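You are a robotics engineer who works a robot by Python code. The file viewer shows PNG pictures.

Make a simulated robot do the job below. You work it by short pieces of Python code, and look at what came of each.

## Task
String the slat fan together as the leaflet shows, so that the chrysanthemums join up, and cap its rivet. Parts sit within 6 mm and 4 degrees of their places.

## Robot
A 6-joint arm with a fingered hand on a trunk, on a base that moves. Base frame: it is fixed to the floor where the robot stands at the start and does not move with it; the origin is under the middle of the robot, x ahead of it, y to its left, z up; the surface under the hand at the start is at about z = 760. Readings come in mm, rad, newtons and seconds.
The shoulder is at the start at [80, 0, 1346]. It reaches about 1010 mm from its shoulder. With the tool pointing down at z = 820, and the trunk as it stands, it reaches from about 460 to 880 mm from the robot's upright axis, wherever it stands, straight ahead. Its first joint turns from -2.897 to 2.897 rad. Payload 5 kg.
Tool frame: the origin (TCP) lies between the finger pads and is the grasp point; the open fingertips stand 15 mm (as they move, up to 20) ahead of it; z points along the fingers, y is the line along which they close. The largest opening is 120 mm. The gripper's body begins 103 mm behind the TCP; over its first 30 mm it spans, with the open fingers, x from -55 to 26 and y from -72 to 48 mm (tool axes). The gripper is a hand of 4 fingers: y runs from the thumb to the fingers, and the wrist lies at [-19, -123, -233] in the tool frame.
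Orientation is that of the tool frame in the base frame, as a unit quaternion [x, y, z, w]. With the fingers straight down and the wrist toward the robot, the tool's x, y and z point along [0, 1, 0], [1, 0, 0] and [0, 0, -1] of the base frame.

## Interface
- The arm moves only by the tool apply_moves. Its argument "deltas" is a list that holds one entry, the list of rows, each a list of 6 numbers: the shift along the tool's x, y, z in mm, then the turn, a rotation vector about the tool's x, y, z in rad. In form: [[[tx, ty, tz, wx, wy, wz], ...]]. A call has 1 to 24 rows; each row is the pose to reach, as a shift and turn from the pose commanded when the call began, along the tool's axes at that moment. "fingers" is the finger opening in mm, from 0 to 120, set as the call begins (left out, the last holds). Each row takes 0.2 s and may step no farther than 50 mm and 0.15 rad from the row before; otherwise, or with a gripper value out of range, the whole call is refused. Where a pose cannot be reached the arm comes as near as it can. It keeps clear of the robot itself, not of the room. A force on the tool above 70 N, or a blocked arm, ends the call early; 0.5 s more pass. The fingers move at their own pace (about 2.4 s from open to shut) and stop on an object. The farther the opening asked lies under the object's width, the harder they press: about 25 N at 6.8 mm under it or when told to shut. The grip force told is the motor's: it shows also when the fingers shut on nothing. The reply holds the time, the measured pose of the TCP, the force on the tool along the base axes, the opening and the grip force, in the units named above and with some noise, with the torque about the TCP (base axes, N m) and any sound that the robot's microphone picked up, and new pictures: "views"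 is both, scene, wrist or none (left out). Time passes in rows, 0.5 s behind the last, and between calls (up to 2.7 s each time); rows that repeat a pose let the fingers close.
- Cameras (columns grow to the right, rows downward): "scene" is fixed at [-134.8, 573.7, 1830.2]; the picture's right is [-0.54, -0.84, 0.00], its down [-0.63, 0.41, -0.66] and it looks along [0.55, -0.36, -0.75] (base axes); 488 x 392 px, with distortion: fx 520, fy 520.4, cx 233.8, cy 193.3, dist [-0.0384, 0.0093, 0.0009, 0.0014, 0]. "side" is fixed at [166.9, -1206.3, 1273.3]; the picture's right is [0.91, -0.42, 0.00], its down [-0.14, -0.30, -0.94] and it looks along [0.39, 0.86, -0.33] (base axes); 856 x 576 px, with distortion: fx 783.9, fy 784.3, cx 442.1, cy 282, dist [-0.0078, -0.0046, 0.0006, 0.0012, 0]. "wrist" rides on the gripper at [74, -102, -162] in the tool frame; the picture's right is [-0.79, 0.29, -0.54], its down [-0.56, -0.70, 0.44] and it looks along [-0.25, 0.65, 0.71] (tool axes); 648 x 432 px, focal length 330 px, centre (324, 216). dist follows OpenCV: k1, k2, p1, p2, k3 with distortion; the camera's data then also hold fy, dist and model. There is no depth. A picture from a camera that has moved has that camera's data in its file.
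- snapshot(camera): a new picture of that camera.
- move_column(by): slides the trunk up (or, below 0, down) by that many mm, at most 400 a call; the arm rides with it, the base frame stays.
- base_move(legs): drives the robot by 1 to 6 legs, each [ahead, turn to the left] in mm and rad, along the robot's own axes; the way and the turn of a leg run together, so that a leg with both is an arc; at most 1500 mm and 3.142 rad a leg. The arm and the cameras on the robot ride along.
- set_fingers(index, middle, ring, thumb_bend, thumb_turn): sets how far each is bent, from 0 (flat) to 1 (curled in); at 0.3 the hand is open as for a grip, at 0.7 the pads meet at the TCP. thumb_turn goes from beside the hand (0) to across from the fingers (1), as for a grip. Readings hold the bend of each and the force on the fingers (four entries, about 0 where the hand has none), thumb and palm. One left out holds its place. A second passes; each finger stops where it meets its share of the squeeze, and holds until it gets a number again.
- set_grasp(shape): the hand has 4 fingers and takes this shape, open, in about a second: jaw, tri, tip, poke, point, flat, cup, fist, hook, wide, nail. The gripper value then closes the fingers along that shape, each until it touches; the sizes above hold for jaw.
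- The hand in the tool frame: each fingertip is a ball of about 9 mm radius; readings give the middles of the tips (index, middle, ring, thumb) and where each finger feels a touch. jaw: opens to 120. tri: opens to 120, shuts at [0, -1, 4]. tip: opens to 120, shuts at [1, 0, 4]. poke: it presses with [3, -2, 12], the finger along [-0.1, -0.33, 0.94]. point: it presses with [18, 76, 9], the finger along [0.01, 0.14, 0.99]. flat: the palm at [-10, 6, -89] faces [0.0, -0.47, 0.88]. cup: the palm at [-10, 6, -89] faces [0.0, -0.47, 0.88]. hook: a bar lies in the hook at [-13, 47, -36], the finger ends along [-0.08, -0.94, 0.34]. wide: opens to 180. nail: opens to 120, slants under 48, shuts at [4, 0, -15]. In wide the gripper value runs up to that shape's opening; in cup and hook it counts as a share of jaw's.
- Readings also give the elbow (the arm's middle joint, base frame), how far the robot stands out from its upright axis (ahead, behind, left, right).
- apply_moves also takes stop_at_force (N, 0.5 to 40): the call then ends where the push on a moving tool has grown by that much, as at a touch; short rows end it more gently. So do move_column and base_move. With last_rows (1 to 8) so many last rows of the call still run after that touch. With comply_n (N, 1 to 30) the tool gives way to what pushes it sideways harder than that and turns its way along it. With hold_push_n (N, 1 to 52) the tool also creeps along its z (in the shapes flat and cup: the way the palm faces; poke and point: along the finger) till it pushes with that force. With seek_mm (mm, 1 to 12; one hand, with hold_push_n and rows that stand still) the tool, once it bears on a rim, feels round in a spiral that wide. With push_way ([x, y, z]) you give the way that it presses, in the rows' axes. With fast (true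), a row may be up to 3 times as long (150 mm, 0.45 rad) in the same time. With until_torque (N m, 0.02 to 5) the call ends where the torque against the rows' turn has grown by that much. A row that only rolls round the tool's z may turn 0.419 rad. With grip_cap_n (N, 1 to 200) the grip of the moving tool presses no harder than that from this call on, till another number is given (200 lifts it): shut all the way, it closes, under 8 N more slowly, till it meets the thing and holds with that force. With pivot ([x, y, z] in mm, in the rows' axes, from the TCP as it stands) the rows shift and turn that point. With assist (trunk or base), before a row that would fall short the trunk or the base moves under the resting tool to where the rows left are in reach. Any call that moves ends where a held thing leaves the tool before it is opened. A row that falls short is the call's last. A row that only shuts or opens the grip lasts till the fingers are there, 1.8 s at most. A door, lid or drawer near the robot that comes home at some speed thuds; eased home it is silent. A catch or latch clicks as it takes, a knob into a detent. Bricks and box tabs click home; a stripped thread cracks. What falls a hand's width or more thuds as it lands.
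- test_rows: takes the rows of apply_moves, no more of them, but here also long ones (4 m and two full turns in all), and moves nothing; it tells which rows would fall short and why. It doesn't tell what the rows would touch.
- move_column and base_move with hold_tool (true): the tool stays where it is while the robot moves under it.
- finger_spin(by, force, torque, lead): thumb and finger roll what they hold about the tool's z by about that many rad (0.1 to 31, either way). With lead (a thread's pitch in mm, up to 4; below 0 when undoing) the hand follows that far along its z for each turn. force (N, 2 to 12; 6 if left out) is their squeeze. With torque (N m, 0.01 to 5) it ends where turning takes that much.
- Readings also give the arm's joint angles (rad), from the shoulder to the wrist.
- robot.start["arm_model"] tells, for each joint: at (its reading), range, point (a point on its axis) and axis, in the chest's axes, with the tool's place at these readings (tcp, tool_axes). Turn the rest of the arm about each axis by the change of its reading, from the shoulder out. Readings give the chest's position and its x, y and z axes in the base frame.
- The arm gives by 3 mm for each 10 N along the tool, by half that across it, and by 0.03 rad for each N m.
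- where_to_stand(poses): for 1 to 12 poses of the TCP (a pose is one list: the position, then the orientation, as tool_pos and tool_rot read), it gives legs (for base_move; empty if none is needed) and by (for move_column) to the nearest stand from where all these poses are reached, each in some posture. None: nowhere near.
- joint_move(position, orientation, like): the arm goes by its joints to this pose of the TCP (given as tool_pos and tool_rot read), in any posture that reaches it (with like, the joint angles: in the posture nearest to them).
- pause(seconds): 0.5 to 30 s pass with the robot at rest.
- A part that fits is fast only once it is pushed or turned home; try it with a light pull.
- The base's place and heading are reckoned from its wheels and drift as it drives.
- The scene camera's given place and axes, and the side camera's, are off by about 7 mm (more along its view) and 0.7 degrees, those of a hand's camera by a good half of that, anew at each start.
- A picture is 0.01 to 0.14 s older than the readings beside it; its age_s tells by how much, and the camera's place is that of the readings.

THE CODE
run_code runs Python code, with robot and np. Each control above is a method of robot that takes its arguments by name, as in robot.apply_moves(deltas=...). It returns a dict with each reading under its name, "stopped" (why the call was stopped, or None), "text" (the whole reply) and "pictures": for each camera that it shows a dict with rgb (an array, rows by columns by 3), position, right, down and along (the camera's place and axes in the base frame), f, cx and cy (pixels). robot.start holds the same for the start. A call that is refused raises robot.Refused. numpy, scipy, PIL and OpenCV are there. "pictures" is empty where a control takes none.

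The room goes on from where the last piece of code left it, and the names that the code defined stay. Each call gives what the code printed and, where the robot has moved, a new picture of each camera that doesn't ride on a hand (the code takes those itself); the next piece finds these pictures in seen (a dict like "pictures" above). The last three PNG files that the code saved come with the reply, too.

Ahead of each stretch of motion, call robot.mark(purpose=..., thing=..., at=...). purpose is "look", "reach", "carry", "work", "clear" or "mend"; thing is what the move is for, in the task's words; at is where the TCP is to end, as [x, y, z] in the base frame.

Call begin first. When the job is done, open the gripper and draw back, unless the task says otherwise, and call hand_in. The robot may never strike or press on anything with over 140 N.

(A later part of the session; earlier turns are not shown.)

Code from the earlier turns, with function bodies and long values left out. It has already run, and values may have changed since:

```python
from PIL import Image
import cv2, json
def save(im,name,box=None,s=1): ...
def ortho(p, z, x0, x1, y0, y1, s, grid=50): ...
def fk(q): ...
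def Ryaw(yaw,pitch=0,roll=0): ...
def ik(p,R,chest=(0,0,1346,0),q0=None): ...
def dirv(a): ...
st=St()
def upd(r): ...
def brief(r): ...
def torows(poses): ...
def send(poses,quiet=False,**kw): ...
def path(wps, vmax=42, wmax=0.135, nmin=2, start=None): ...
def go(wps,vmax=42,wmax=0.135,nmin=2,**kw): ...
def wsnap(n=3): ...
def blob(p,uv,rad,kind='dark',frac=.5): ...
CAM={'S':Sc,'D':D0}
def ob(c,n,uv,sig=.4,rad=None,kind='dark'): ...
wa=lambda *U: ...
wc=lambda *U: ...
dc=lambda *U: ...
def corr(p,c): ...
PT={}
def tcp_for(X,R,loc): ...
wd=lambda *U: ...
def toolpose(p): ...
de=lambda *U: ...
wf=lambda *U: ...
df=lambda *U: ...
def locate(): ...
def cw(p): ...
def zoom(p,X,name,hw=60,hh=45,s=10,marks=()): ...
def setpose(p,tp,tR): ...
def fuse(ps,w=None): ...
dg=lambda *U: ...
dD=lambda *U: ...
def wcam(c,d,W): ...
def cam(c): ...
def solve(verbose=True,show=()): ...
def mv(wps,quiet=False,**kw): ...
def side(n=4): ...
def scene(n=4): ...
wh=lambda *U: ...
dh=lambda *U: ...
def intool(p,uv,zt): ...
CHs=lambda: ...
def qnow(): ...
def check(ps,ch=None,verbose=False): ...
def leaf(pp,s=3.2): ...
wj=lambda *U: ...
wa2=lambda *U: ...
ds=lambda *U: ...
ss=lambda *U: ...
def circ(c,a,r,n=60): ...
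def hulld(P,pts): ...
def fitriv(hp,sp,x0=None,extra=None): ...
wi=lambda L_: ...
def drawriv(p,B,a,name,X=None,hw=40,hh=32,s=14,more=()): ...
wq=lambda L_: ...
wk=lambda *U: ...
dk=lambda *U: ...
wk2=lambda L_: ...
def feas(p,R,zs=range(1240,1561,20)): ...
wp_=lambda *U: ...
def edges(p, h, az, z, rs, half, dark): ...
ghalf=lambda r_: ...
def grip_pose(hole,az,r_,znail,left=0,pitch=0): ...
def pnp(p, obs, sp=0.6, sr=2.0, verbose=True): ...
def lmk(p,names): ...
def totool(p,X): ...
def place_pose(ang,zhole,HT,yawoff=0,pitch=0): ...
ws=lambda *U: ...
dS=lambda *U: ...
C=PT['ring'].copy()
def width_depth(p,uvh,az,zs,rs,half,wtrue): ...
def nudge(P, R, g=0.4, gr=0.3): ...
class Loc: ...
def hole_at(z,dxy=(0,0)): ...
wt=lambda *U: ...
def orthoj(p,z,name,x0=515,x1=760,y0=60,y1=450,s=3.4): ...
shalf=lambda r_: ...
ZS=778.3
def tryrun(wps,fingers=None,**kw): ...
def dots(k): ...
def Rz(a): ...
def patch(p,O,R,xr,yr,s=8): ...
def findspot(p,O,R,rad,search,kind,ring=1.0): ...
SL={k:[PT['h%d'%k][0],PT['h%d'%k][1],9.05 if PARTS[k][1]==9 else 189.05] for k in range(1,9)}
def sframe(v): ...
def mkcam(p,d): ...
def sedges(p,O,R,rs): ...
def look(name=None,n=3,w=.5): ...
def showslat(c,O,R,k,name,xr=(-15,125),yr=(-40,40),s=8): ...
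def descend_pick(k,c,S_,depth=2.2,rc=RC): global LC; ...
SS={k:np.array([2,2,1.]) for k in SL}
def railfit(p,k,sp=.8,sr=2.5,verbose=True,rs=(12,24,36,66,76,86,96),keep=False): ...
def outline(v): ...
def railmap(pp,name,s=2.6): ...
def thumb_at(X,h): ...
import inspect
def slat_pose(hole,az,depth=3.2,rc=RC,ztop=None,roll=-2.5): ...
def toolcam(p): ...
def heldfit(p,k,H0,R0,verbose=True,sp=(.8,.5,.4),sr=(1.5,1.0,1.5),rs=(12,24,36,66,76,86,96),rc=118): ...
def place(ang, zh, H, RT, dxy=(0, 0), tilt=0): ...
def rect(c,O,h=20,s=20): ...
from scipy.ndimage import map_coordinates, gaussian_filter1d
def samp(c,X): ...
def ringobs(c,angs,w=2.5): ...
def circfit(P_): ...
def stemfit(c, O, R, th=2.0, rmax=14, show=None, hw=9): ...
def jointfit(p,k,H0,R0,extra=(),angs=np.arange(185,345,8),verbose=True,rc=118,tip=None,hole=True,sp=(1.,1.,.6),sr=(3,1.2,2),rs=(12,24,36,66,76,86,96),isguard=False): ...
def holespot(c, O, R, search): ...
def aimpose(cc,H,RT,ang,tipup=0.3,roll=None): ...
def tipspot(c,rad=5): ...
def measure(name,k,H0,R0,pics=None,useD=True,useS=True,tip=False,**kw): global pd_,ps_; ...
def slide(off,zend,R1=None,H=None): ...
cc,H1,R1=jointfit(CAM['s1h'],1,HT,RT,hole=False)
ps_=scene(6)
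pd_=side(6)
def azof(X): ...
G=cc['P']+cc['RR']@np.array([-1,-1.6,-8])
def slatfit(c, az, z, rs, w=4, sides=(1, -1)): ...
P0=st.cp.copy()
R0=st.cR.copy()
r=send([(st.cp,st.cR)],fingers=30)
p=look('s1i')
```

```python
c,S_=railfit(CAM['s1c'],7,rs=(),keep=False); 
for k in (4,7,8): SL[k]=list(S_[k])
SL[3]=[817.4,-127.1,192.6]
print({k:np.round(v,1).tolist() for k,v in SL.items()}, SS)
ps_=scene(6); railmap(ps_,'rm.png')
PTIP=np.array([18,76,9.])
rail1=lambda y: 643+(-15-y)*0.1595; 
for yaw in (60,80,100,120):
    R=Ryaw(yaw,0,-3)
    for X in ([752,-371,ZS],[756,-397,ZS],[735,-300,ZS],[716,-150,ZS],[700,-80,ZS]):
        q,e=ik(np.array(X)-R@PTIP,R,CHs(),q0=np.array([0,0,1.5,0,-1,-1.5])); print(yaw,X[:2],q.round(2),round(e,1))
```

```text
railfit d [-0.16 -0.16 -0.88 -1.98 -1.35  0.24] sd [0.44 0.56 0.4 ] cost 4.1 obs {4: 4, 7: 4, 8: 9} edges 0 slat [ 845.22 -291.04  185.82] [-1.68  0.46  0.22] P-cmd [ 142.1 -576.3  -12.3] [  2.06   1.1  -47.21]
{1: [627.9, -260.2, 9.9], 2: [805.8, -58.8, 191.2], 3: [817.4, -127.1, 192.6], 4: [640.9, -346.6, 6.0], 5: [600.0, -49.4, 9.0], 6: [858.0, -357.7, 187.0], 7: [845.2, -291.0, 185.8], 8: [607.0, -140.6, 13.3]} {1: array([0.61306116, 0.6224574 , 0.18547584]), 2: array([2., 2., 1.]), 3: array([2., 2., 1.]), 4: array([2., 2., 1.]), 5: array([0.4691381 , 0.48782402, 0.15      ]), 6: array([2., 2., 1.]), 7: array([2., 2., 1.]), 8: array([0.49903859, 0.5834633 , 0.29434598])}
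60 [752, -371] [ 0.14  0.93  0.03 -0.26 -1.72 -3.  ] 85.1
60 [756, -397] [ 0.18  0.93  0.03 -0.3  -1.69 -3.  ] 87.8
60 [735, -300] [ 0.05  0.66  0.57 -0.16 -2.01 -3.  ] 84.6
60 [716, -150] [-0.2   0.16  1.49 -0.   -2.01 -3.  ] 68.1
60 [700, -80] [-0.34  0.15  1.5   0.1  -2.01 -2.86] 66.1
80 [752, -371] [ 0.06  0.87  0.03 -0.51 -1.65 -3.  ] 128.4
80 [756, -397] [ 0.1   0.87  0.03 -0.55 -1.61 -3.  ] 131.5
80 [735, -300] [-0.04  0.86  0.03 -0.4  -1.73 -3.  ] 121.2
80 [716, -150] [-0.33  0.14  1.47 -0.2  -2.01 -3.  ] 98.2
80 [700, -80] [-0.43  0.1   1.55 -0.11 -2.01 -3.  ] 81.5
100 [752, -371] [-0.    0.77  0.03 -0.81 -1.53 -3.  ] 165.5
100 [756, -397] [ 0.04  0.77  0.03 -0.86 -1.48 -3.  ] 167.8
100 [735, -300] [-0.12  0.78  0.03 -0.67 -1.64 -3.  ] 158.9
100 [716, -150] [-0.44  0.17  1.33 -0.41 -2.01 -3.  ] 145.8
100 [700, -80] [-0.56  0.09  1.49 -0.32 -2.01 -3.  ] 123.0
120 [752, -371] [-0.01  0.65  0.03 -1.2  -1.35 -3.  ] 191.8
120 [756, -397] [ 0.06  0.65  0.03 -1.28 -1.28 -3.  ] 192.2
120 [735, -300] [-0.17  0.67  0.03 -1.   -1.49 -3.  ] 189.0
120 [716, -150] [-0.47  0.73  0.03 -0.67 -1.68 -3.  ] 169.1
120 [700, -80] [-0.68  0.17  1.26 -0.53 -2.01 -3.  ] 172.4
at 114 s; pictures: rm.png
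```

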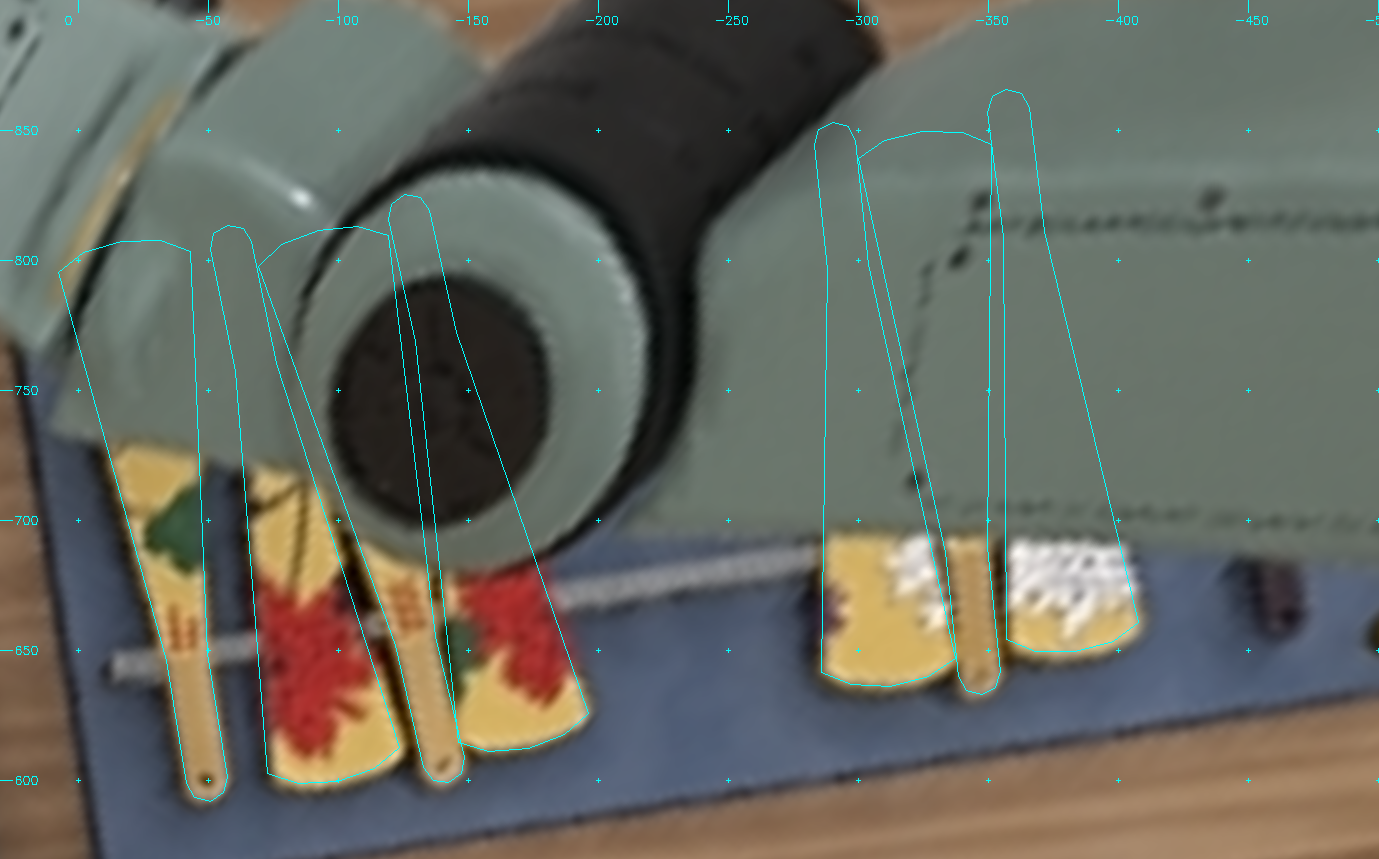

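```python
TOOL0=np.array(robot.start['arm_model']['tool_axes']).T
exec(inspect.getsource(fk).replace('R@R0','R@TOOL0'))
import types,dis
def gl(co):
    s={i.argval for i in dis.get_instructions(co) if i.opname=='LOAD_GLOBAL'}
    for c_ in co.co_consts:
        if isinstance(c_,types.CodeType): s|=gl(c_)
    return s
used={}
for n_,f_ in list(globals().items()):
    if isinstance(f_,types.FunctionType) and f_.__globals__ is globals():
        for g_ in gl(f_.__code__):
            if g_ in globals() and not callable(globals()[g_]) and not isinstance(globals()[g_],types.ModuleType): used.setdefault(g_,[]).append(n_)
print({k:v[:4] for k,v in used.items()})
print(ik(st.cp,st.cR,CHs(),q0=qnow()),qnow())
for yaw in (30,60,90,120):
    R=Ryaw(yaw,0,-3)
    for X in ([752,-371,ZS],[756,-397,ZS],[735,-300,ZS],[716,-150,ZS],[700,-80,ZS]):
        q,e=ik(np.array(X)-R@PTIP,R,CHs(),q0=np.array([0,.5,1.2,0,-1.5,np.radians(90-yaw)])); print(yaw,X[:2],q.round(2),round(e,1))
```

```text
{'robot': ['snap', 'send', 'wsnap', 'locate'], 'JP': ['fk'], 'idx': ['fk', 'ik', 'qnow'], 'JA': ['fk'], 'at': ['fk', 'ik'], 'T0': ['fk'], 'TOOL0': ['fk'], 'rng': ['ik'], 'st': ['upd', 'resync', 'torows', 'send'], 'CAM': ['ob', 'cam', 'solve', 'look'], 'OBS': ['ob', 'solve'], 'cD': ['dc'], 'CAL': ['cam', 'solve', 'look', 'cw'], 'PV': ['cam', 'solve'], 'SAMEZ': ['solve'], 'XFIX': ['solve'], 'VERT': ['solve'], 'TFIX': ['solve'], 'PT': ['solve', 'leaf', 'lmk', 'orthoj'], 'MR': ['toolpose', 'setpose'], 'Mt': ['toolpose', 'setpose'], 'V': ['look'], 'TC': ['fitriv'], 'xr': ['drawriv'], 'ROLL': ['grip_pose'], 'NAIL': ['grip_pose'], 'PIN': ['place_pose', 'hole_at', 'place', 'jointfit'], 'HT': ['hole_at'], 'Rd': ['hole_at'], 'C': ['orthoj', 'ringobs', 'jointfit', 'measure'], 'ANG': ['orthoj'], 'ZS': ['slat_pose',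 'sframe', 'railfit', 'railmap'], 'NX': ['slat_pose'], 'NY': ['slat_pose'], 'ONRAIL': ['railfit', 'railmap'], 'SS': ['railfit'], 'SL': ['railfit', 'railmap'], 'TH': ['thumb_at'], 'Rw': ['thumb_at'], 'FIX': ['measure'], 'ps_': ['measure'], 'pd_': ['measure']}
(array([-0.83663598,  0.7474622 ,  0.57977778,  0.62975107, -1.51518031,
       -1.89824252]), np.float64(1.797546735911271e-13)) [-0.833  0.744  0.592  0.632 -1.522 -1.899]
30 [752, -371] [ 0.1  -0.06  1.78 -0.54 -1.28  0.92] 0.0
30 [756, -397] [ 0.17 -0.04  1.76 -0.51 -1.24  0.86] 0.0
30 [735, -300] [-0.11 -0.12  1.84 -0.62 -1.39  1.09] 0.0
30 [716, -150] [-0.55 -0.07  1.79 -0.7  -1.66  1.44] 0.0
30 [700, -80] [-0.73 -0.01  1.73 -0.71 -1.77  1.58] 0.0
60 [752, -371] [ 0.41 -0.14  1.86 -0.03 -1.02  0.05] 0.0
60 [756, -397] [ 0.47 -0.1   1.82  0.02 -1.02 -0.03] 0.0
60 [735, -300] [ 0.22 -0.25  1.95 -0.18 -1.03  0.27] 0.0
60 [716, -150] [-0.35 -0.3   1.99 -0.51 -1.22  0.86] 0.0
60 [700, -80] [-0.61 -0.26  1.97 -0.61 -1.36  1.09] 0.0
90 [752, -371] [ 0.69 -0.    1.72  0.49 -1.21 -0.81] 0.0
90 [756, -397] [ 0.73  0.05  1.66  0.51 -1.22 -0.85] 0.0
90 [735, -300] [ 0.56 -0.14  1.86  0.43 -1.16 -0.69] 0.0
90 [716, -150] [ 0.09 -0.34  2.02  0.13 -1.   -0.19] 0.0
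90 [700, -80] [-0.2  -0.38  2.05 -0.1  -0.98  0.16] 0.0
120 [752, -371] [ 0.77  0.26  1.38  0.68 -1.5  -1.36] 0.0
120 [756, -397] [ 0.8   0.32  1.3   0.69 -1.49 -1.4 ] 0.0
120 [735, -300] [ 0.69  0.1   1.6   0.67 -1.49 -1.27] 0.0
120 [716, -150] [ 0.38 -0.15  1.87  0.58 -1.33 -1.01] 0.0
120 [700, -80] [ 0.18 -0.25  1.95  0.5  -1.21 -0.84] 0.0
at 114 s; pictures: none, as the robot has not moved
```

```python
RU=dirv(9.05)   # across the rails
RV=dirv(-80.95) # along the rails, to the right
RMID=np.array([643,-15,0])+50.5*RU
def midpt(k):
    O,R=sframe(SL[k]); t=((RMID-O)@RU)/(R[:,0]@RU); return O+t*R[:,0],t
for k in (6,7,3,8,2): print(k,midpt(k))
# rail spacing check from the scene picture
X6,_=midpt(6); R6=Ryaw(100,0,-3); P6=X6-R6@PTIP; print(P6)
Pa=st.cp.copy(); Ra=st.cR.copy()
wps=[(Pa+[0,0,10],Ra),(Pa+[2,-12,42],Ryaw(235,-2)),(np.array([630,120,850.]),Ryaw(195,-8)),(np.array([655,-150,850.]),Ryaw(145,-3,-2)),(P6+[0,0,40],R6)]
ok=tryrun(wps)
```

```text
6 (array([ 750.81769683, -370.86033203,  778.3       ]), np.float64(107.98722355499324))
7 (array([ 739.81498376, -301.78214363,  778.3       ]), np.float64(105.94808165020508))
3 (array([ 715.61560574, -149.85150766,  778.3       ]), np.float64(104.29618409356823))
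8 (array([ 710.25457447, -116.19341572,  778.3       ]), np.float64(106.07673519505782))
2 (array([704.31368867, -78.89483077, 778.3       ]), np.float64(103.45662671363915))
[ 678.73668011 -401.84783909  783.31013314]
max err 0.0 qmin [-0.84 -0.08  0.72  0.57 -1.71 -1.84] qmax [ 0.73  0.7   2.    0.65 -1.41 -0.95]
every row is in reach
at 114 s; pictures: scene, side
```

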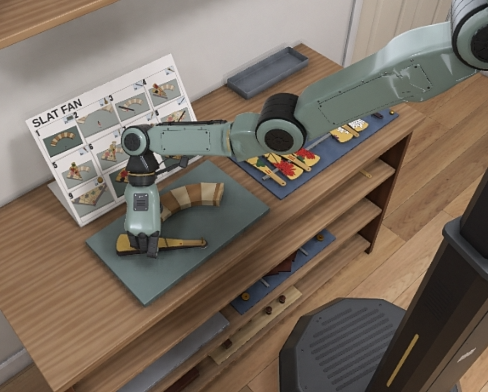

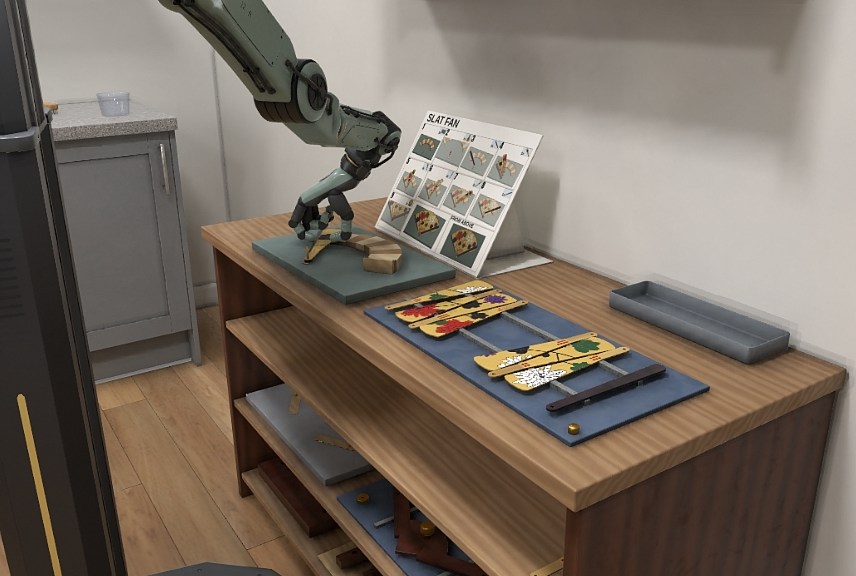

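```python
def away(wps,up=6,**kw):
    s0=(st.cp+[0,0,up],st.cR.copy()); return [s0]+path(wps,start=s0,**kw)
def run(ps,**kw):
    k=int(np.ceil(len(ps)/24)); m=int(np.ceil(len(ps)/k))
    for i in range(k):
        r=send(ps[i*m:(i+1)*m],**kw)
        if r['stopped']: break
    return r
ps=away(wps[1:],vmax=46,wmax=.14); print(len(ps),[p_[0].round(0).tolist() for p_ in ps[:4]])
robot.mark(purpose='reach',thing='slat 6 (to slide it clear of slat 4)',at=P6.tolist())
r=run(ps)
r=upd(robot.set_grasp(shape='point')); brief(r); print(r['fingertips'])
p=look('d6'); save(p['rgb'],'w.png',None,2); ps_=scene(6); orthoj(ps_,789,'j.png')
```

```text
21 [[601.0, 336.0, 787.0], [602.0, 332.0, 805.0], [604.0, 317.0, 827.0], [608.0, 287.0, 836.0]]
t 119.0 pos [679.1, -401.3, 824.4] yaw 100.07 z-axis [ 0.0515  0.0116 -0.9986] F [0.2, -0.6, -0.9] w 30.6 gf 0.0 ff [0.1, 0.1, 0.1, 0.0, 0.1, 0.0] stop None chestz 1405.6 q [0.737, 0.086, 0.0, 1.738, 0.572, -1.417, -0.951]
    joints allow a turn about the tool's z of: [2.443, -1.222]
t 120.6 pos [679.0, -401.6, 824.4] yaw 99.97 z-axis [ 0.0535  0.0047 -0.9986] F [-0.6, 0.1, 0.6] w 0.1 gf 0.0 ff [0.0, 0.0, 0.0, 0.0, 0.1, 0.0] stop None chestz 1405.6 q [0.735, 0.082, 0.0, 1.742, 0.571, -1.414, -0.953]
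[[17.6, 79.3, -2.4], [-12.0, -10.0, -62.0], [-33.0, -12.8, -67.9], [23.3, 39.1, -32.3]]
at 121 s; pictures: scene, side, w.png, j.png
```

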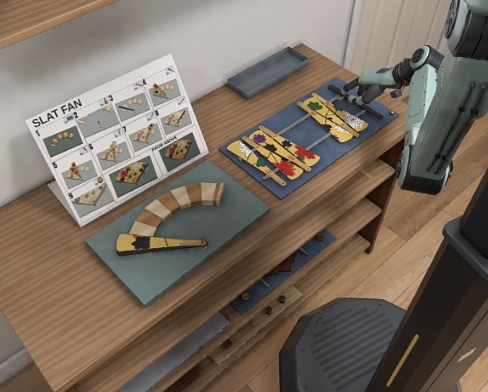

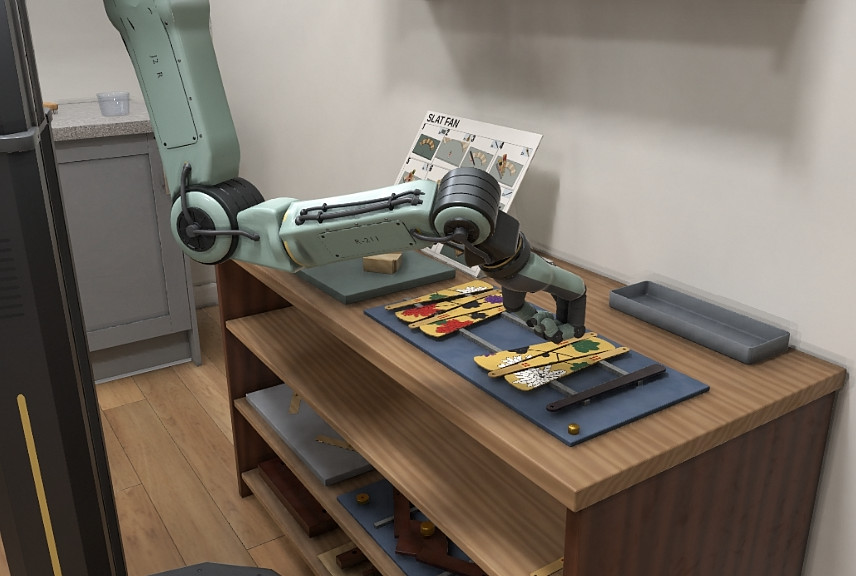

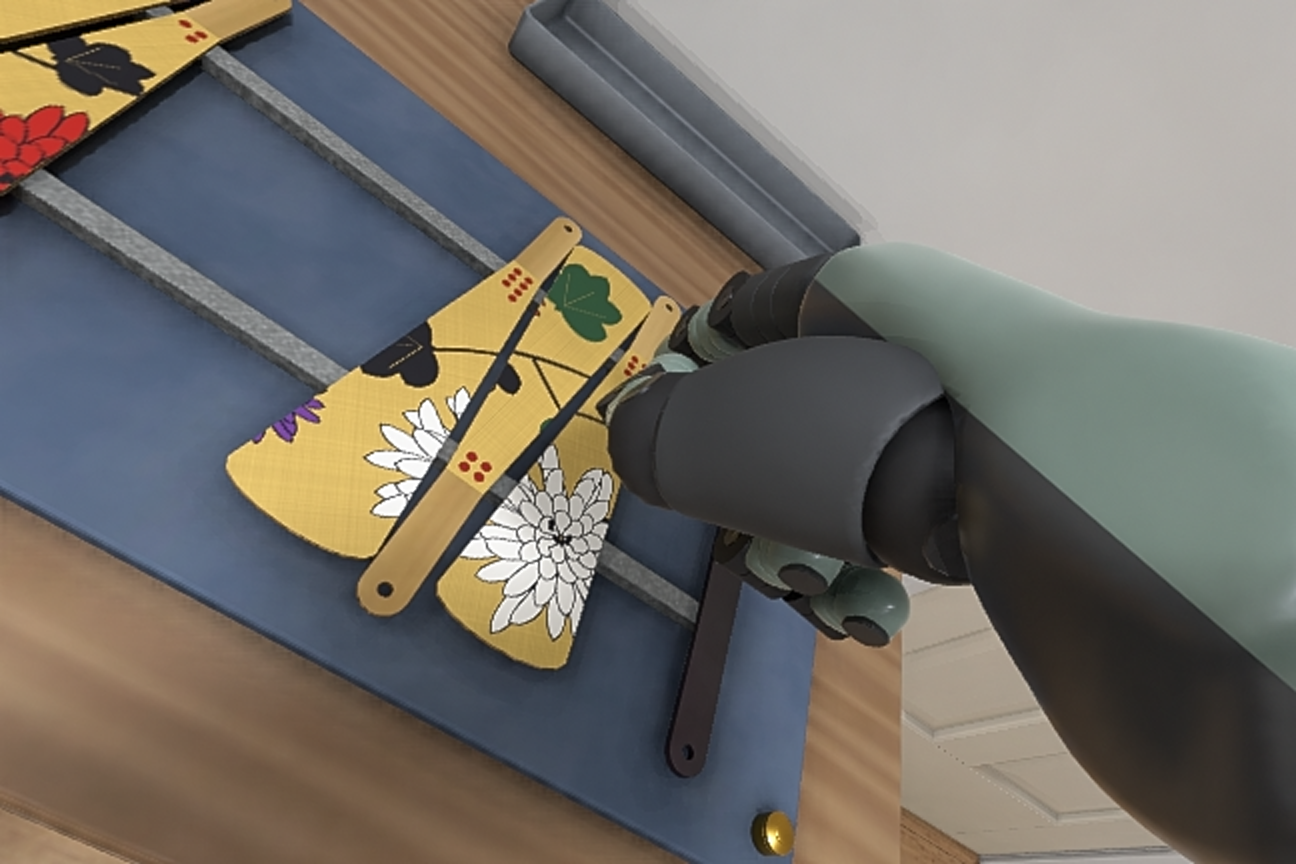

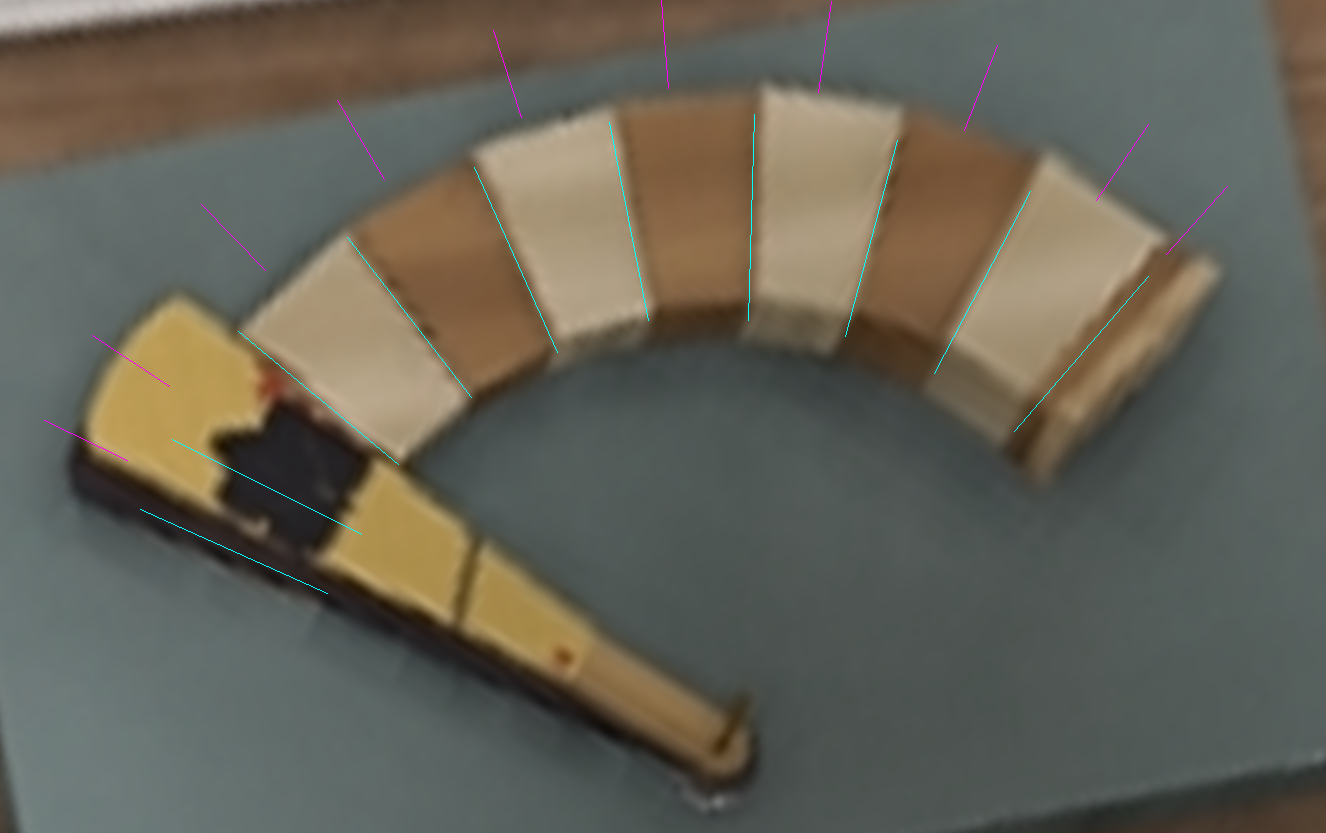

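```python
c,S_=railfit(CAM['d6'],7,rs=(70,80,90,100))
print({k:np.round(v,1).tolist() for k,v in S_.items()})
for k in (4,6,7): SL[k]=list(S_[k]); SS[k]=np.array([1,1,.5])
nudge(c['P'],c['RR'],.7,.5); LC=Loc(c['P'],c['RR'])
BALL=np.array(st.r['fingertips'][0])
def pad_at(X,h,R): return LC(np.r_[X[:2],ZS+9+h]-R@BALL,R)
X6,_=midpt(6)
r=send([pad_at(X6,h,R6) for h in (32,18,7,2,-0.6,-1.4)])
print(r['fingertips'])
```

```text
railfit d [ 0.13  0.26 -1.79 -0.77  0.96 -0.13] sd [0.71 0.72 0.64] cost 5.4 obs {4: 5, 7: 3} edges 8 slat [ 844.45 -291.74  186.02] [-0.76 -0.7   0.2 ] P-cmd [-0.  -0.1 -1. ] [-0.23 -0.06 -0.06]
{2: [805.8, -58.8, 191.2], 3: [817.4, -127.1, 192.6], 4: [640.9, -347.5, 6.1], 5: [600.0, -49.4, 9.0], 6: [858.0, -357.7, 187.0], 7: [844.5, -291.7, 186.0], 8: [607.0, -140.6, 13.3]}
t 122.2 pos [676.6, -402.4, 780.7] yaw 99.98 z-axis [ 0.053   0.0103 -0.9985] F [-0.3, -0.1, 0.0] w 0.1 gf 0.0 ff [0.5, 0.1, 0.1, 0.0, 0.0, 0.0] stop None chestz 1405.6 q [0.74, 0.073, 0.0, 1.627, 0.588, -1.314, -1.025]
    touch: [[17.3, 75.1, 8.7], -, -, -]
    joints allow a turn about the tool's z of: [2.793, -1.745]
[[17.7, 75.5, -0.1], [-11.9, -8.4, -67.9], [-33.0, -10.4, -73.7], [22.4, 35.9, -31.9]]
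at 122 s; pictures: scene, side
```

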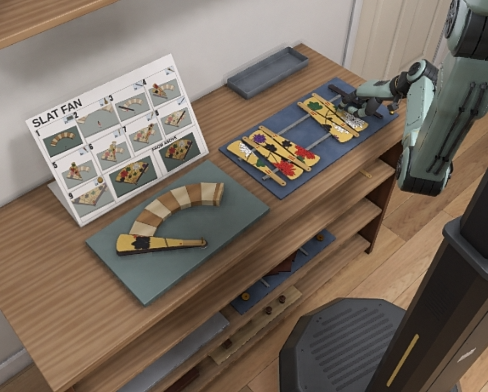

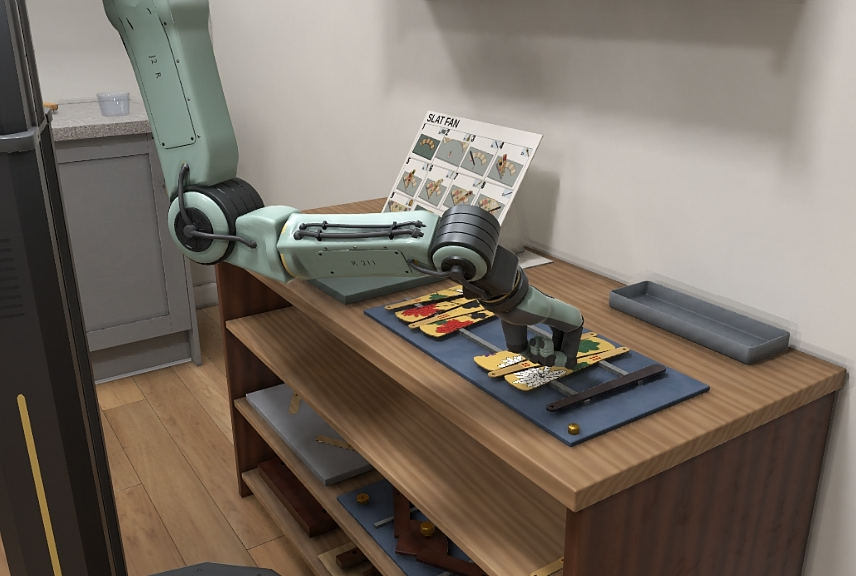

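```python
p=look('d6b'); c,S_=railfit(CAM['d6b'],7,rs=(70,80,90,100))
Bw=c['P']+c['RR']@np.array(st.r['fingertips'][0]); print('ball',Bw,'X6',X6,'cmd',st.cp)
save(p['rgb'],'w.png',None,2); pd_=side(6); zoom(pd_,X6,'z.png',70,45,12,marks=[X6,Bw])
```

```text
railfit d [ 0.62 -0.04 -0.94 -1.12 -0.42 -0.4 ] sd [0.61 0.49 0.48] cost 6.0 obs {4: 5, 6: 3, 7: 8} edges 8 slat [ 844.77 -291.73  185.96] [ 0.32  0.   -0.06] P-cmd [ 1.4 -0.3  0.3] [-0.1  -0.15 -0.08]
ball [ 748.59542727 -371.72962959  784.17660052] X6 [ 750.81769683 -370.86033203  778.3       ] cmd [ 676.02046817 -401.90097969  779.65723658]
z.png box (499, 321) s 12
at 122 s; pictures: w.png, z.png
```

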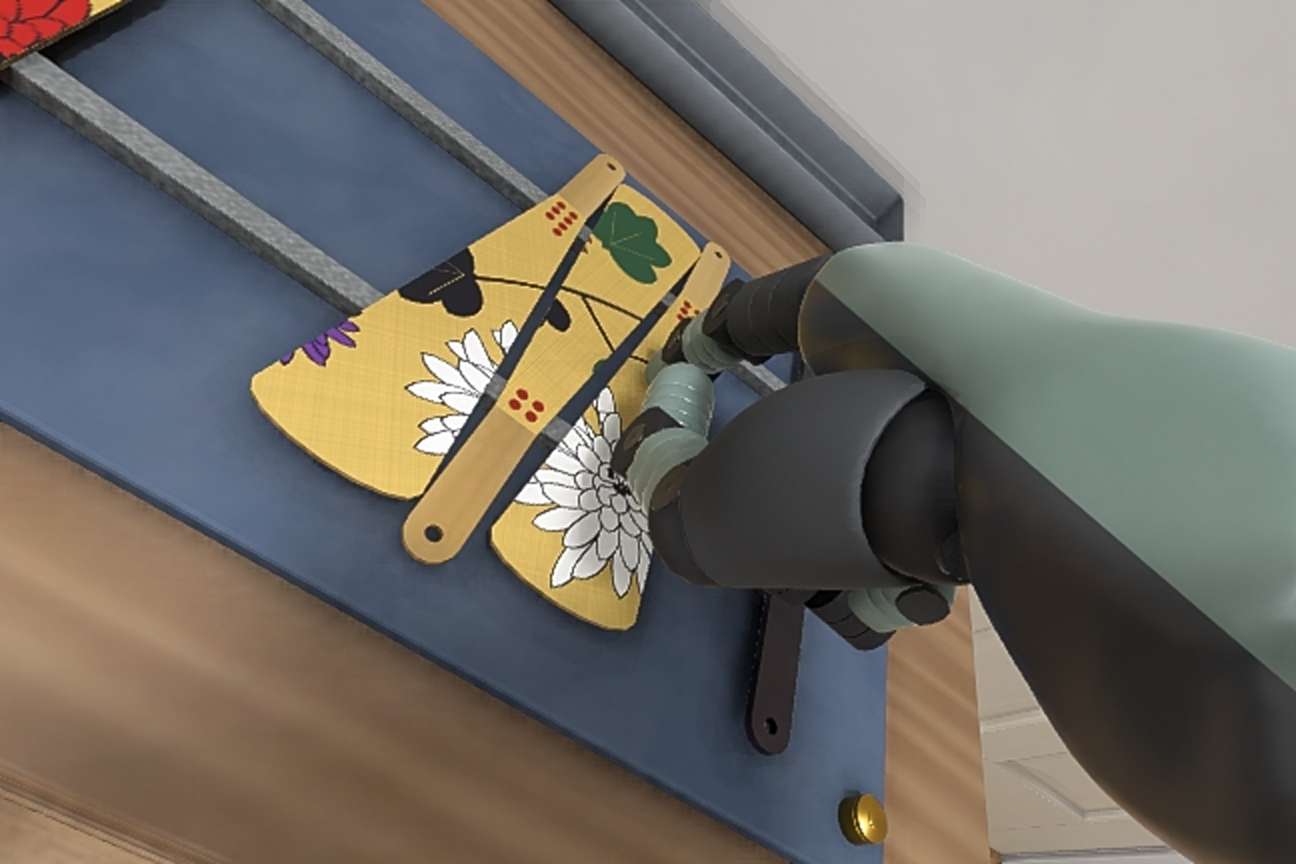

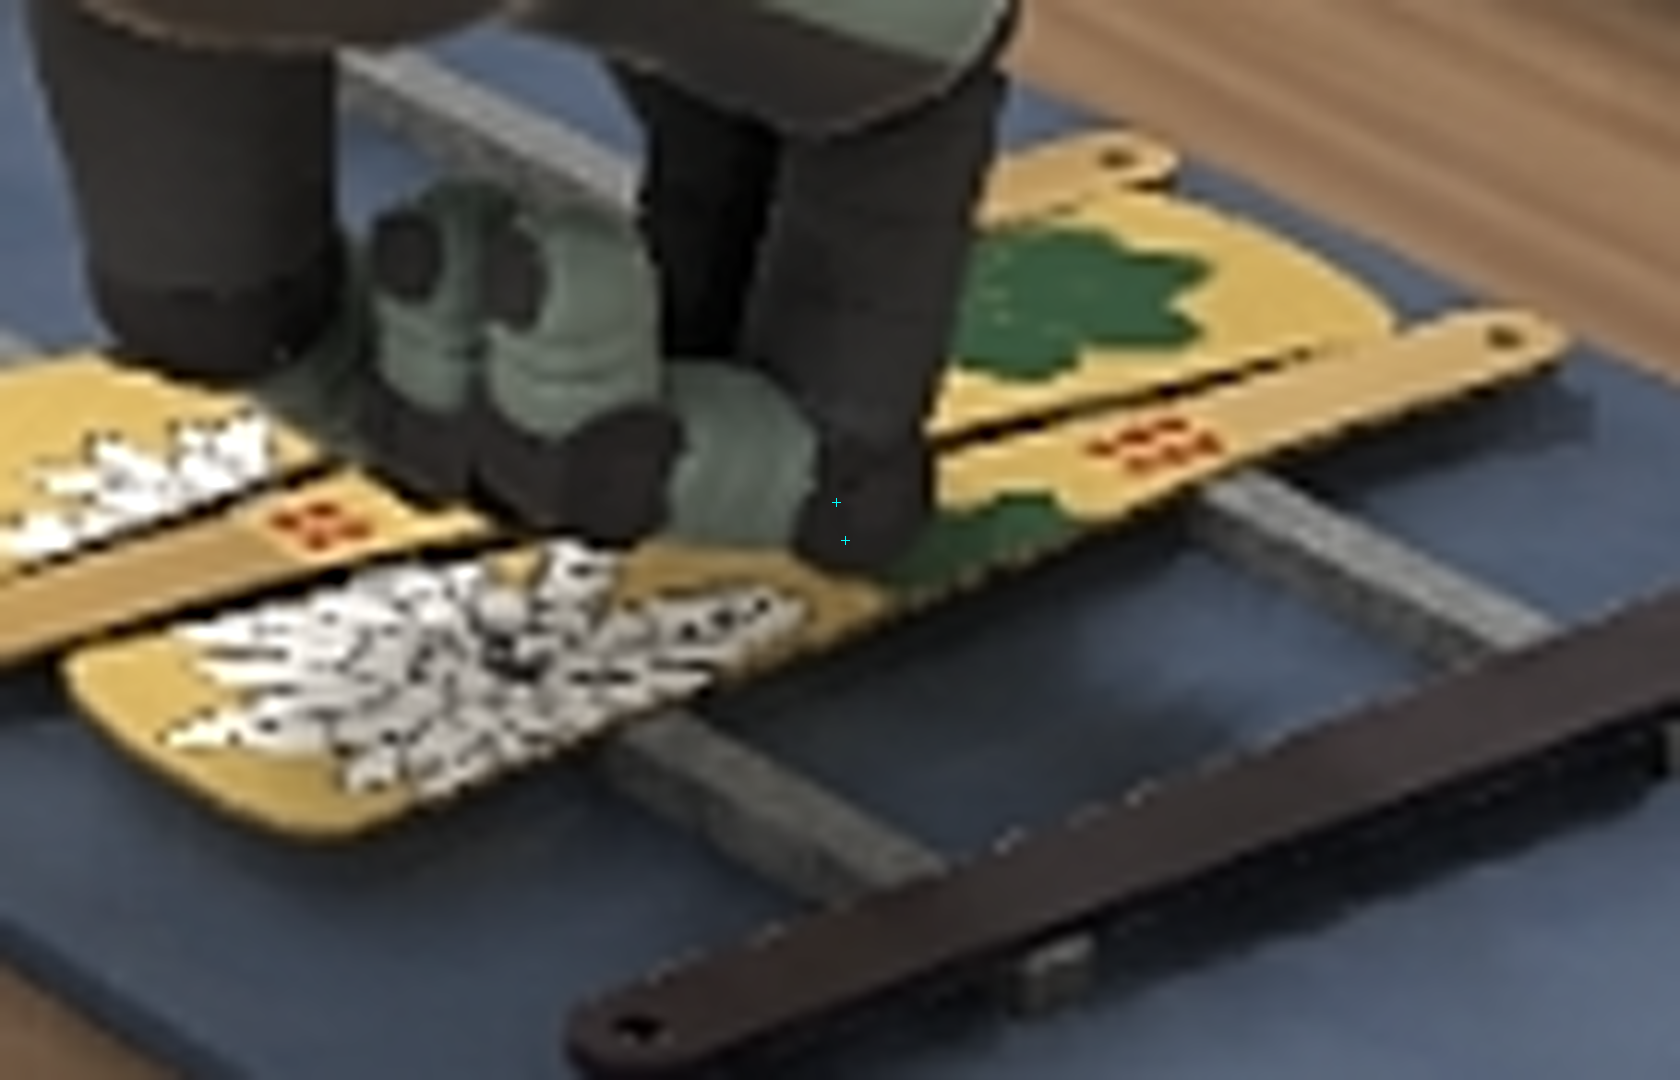

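```python
Pa=st.cp.copy()-[0,0,0.8]; Ra=st.cR.copy()
robot.mark(purpose='work',thing='slat 6 (slide it clear of slat 4)',at=(Pa+26*RV).tolist())
r=send([(Pa+d*RV,Ra) for d in (0,2.5,8,15,22,26)])
print(r['fingertips'])
p=look('d6c'); save(p['rgb'],'w.png',None,2)
```

```text
t 123.8 pos [679.6, -428.4, 780.4] yaw 99.99 z-axis [ 0.0482  0.017  -0.9987] F [1.0, 0.1, -0.2] w 115.4 gf 0.0 ff [0.1, 0.0, 0.0, 0.0, 0.0, 0.0] stop None chestz 1405.5 q [0.777, 0.133, 0.0, 1.552, 0.602, -1.328, -1.061]
    joints allow a turn about the tool's z of: [3.142, -2.094]
[[18.3, 74.0, 0.6], [-11.9, -8.4, -67.9], [-33.0, -10.4, -73.7], [22.4, 35.9, -31.9]]
at 124 s; pictures: scene, side, w.png
```

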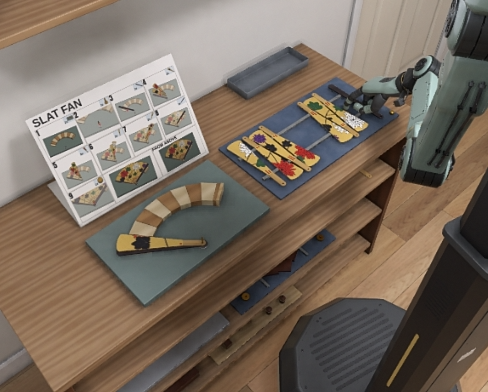

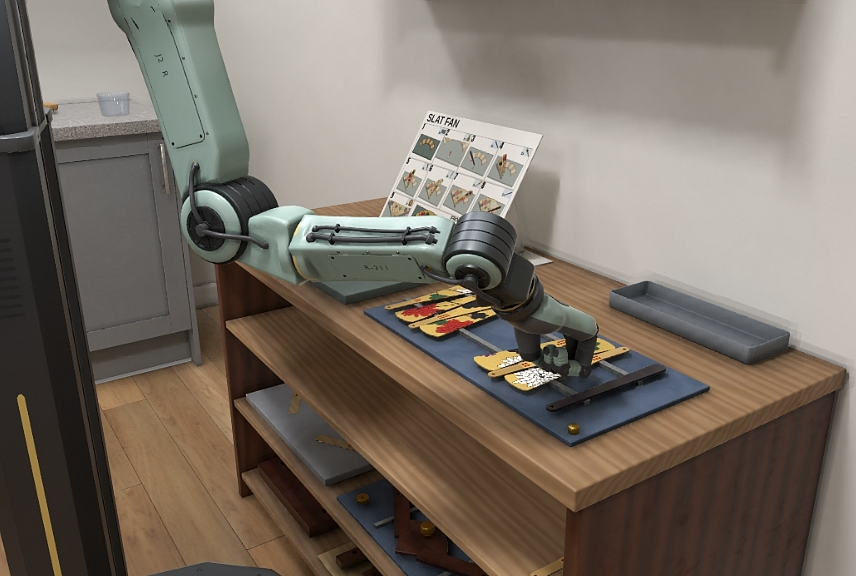

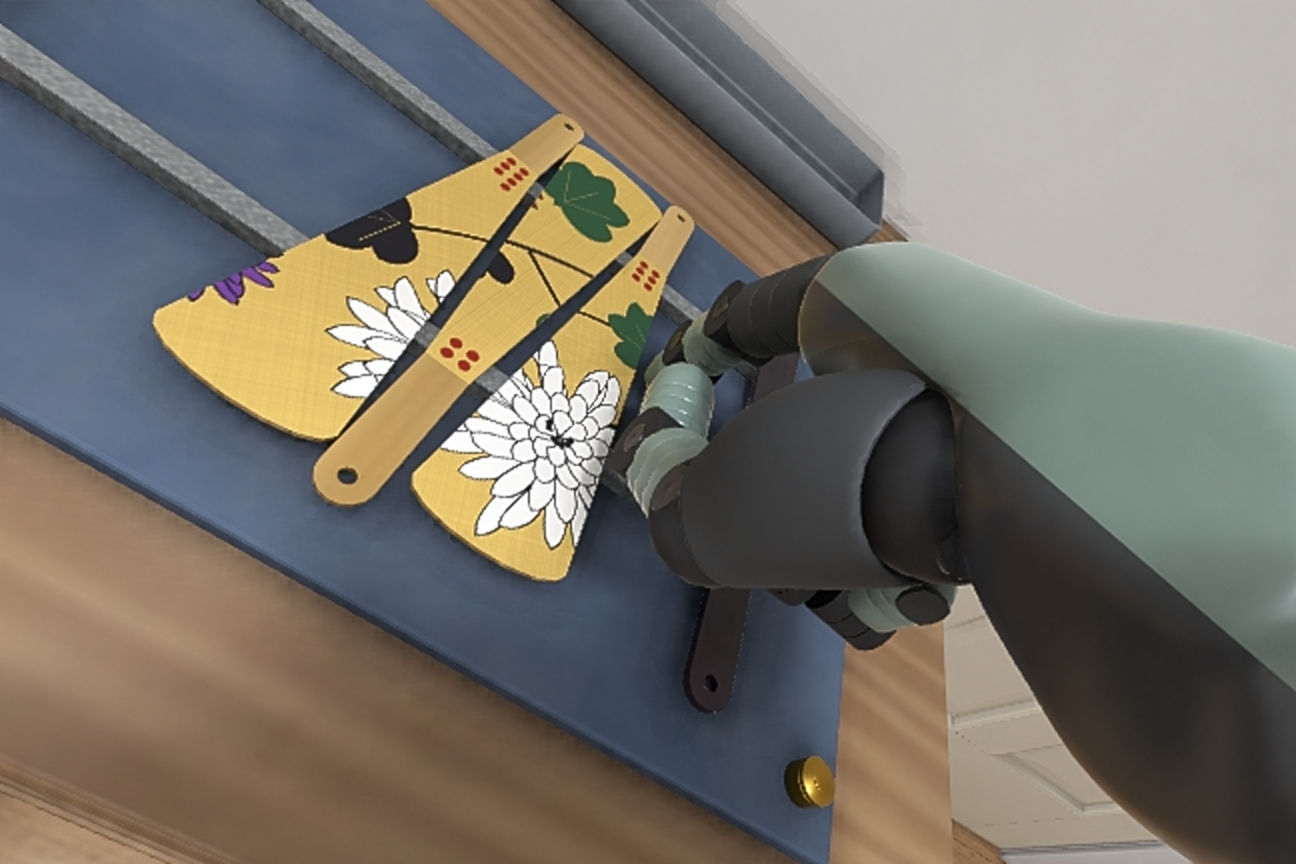

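```python
SS[6]=np.array([2,2,1.]); c,S_=railfit(CAM['d6c'],6,rs=(80,100,120,150,170,190))
print({k:np.round(S_[k],1).tolist() for k in (4,6,7)})
for k in (4,6,7): SL[k]=list(S_[k]); SS[k]=np.array([1,1,.5])
def edgept(k,side_,t):
    # point of slat k's left (+1, toward +y) or right (-1) edge at distance t from the rails' middle line
    O,R=sframe(SL[k]); sg=side_*(1 if R[0,0]>0 else -1); rr=np.arange(0,205,.1); E=O+np.outer(rr,R[:,0])+np.outer([sg*shalf(x) for x in rr],R[:,1])
    return E[np.argmin(abs((E-RMID)@RU-t))]
def gap(a,b,t=0):
    A=edgept(a,-1,t); B=edgept(b,1,t); return (A+B)/2,(B-A)@RV
for a_,b_ in ((4,6),(7,4),(8,3),(2,8),(5,2)): print(a_,b_,[round(gap(a_,b_,t)[1],1) for t in (-45,-30,-15,0,15,30,45)])
im=ortho(c,ZS,620,880,-480,-270,4.5,50)
for k in (4,6,7): cv2.polylines(im,[np.array([[(-270-X[1])*4.5,(880-X[0])*4.5] for X in outline(SL[k])]).round().astype(np.int32)],True,(0,255,255),1)
Image.fromarray(im).save('z.png')
print(c['P']+c['RR']@np.array(st.r['fingertips'][0]))
```

```text
railfit d [ 0.56  0.13 -0.83 -0.79  0.93 -0.31] sd [0.62 0.53 0.49] cost 11.7 obs {4: 5, 6: 7, 7: 8} edges 6 slat [ 855.61 -358.    187.2 ] [-2.39 -0.3   0.2 ] P-cmd [ 0.2 -0.5 -0.1] [ 0.23  0.19 -0.04]
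{4: [640.7, -347.5, 6.1], 6: [855.6, -358.0, 187.2], 7: [844.3, -291.8, 186.0]}
4 6 [np.float64(6.9), np.float64(6.5), np.float64(6.2), np.float64(6.0), np.float64(5.7), np.float64(5.4), np.float64(5.1)]
7 4 [np.float64(4.9), np.float64(4.9), np.float64(4.9), np.float64(4.9), np.float64(4.9), np.float64(4.8), np.float64(4.8)]
8 3 [np.float64(4.5), np.float64(4.7), np.float64(4.9), np.float64(5.1), np.float64(5.2), np.float64(5.4), np.float64(5.6)]
2 8 [np.float64(10.1), np.float64(9.6), np.float64(9.0), np.float64(8.4), np.float64(7.9), np.float64(7.3), np.float64(6.7)]
5 2 [np.float64(19.1), np.float64(18.5), np.float64(17.9), np.float64(17.4), np.float64(16.8), np.float64(16.2), np.float64(15.7)]
[ 749.97478479 -397.24095396  781.92251837]
at 124 s; pictures: z.png
```

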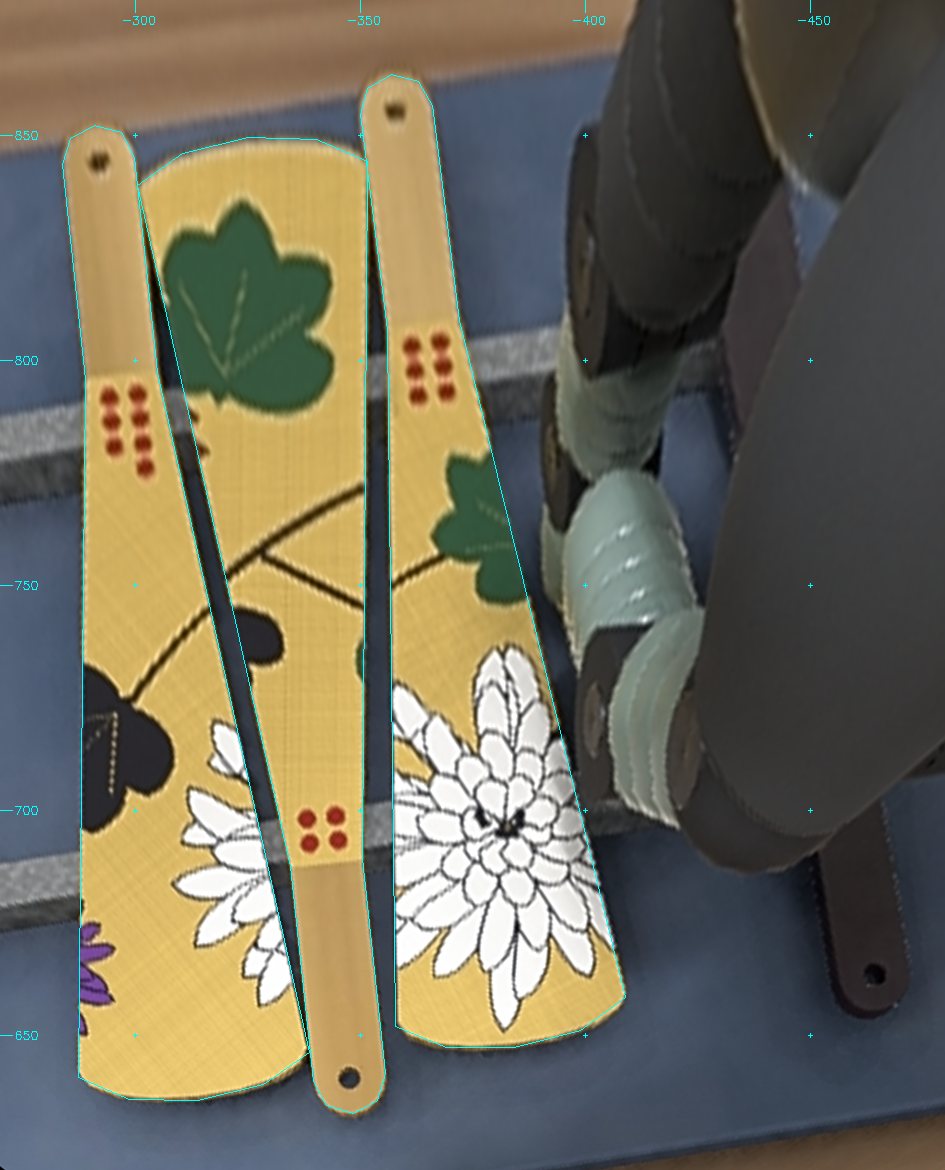

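```python
nudge(c['P'],c['RR'],.5,.3); LC=Loc(c['P'],c['RR'])
BALL=np.array([18.0,74.6,0.2])
Xg,gw=gap(4,6,-13); Xg=Xg-0.7*RV
Bw=c['P']+c['RR']@BALL; d_=Xg-Bw; Pa=st.cp.copy(); Ra=st.cR.copy(); Pt=Pa+[d_[0],d_[1],0]; Pt[2]=777.4; print(Pa,Pt)
robot.mark(purpose='mend',thing='slat 6 (push it clear of slat 4 by its edge)',at=Pt.tolist())
hop=lambda A,B,h=11: [A+[0,0,h*.6],A+(B-A)*[.25,.25,0]+[0,0,h],A+(B-A)*[.7,.7,0]+[0,0,h],np.r_[B[:2],B[2]+h*.8],B+[0,0,3.5],B+[0,0,.8],B]
r=send([(x,Ra) for x in hop(Pa,Pt)])
print(r['fingertips'])
p=look('d6d'); save(p['rgb'],'w.png',(180,80,420,330),4)
```

```text
[ 680.22036049 -427.82666458  778.79853066] [ 664.46249525 -383.48443535  777.4       ]
t 125.4 pos [663.6, -384.1, 780.1] yaw 100.08 z-axis [ 0.0538  0.0175 -0.9984] F [0.0, 0.2, 2.7] w 0.0 gf 0.1 ff [2.4, 0.0, 0.0, 0.0, 0.0, 0.0] stop None chestz 1405.6 q [0.733, 0.023, 0.0, 1.681, 0.59, -1.316, -1.014]
    touch: [[20.2, 75.2, 6.2], -, -, -]
    joints allow a turn about the tool's z of: [2.793, -1.571]
[[18.0, 76.3, -1.0], [-11.9, -8.4, -67.9], [-33.0, -10.4, -73.7], [22.4, 35.9, -31.9]]
at 126 s; pictures: scene, side, w.png
```

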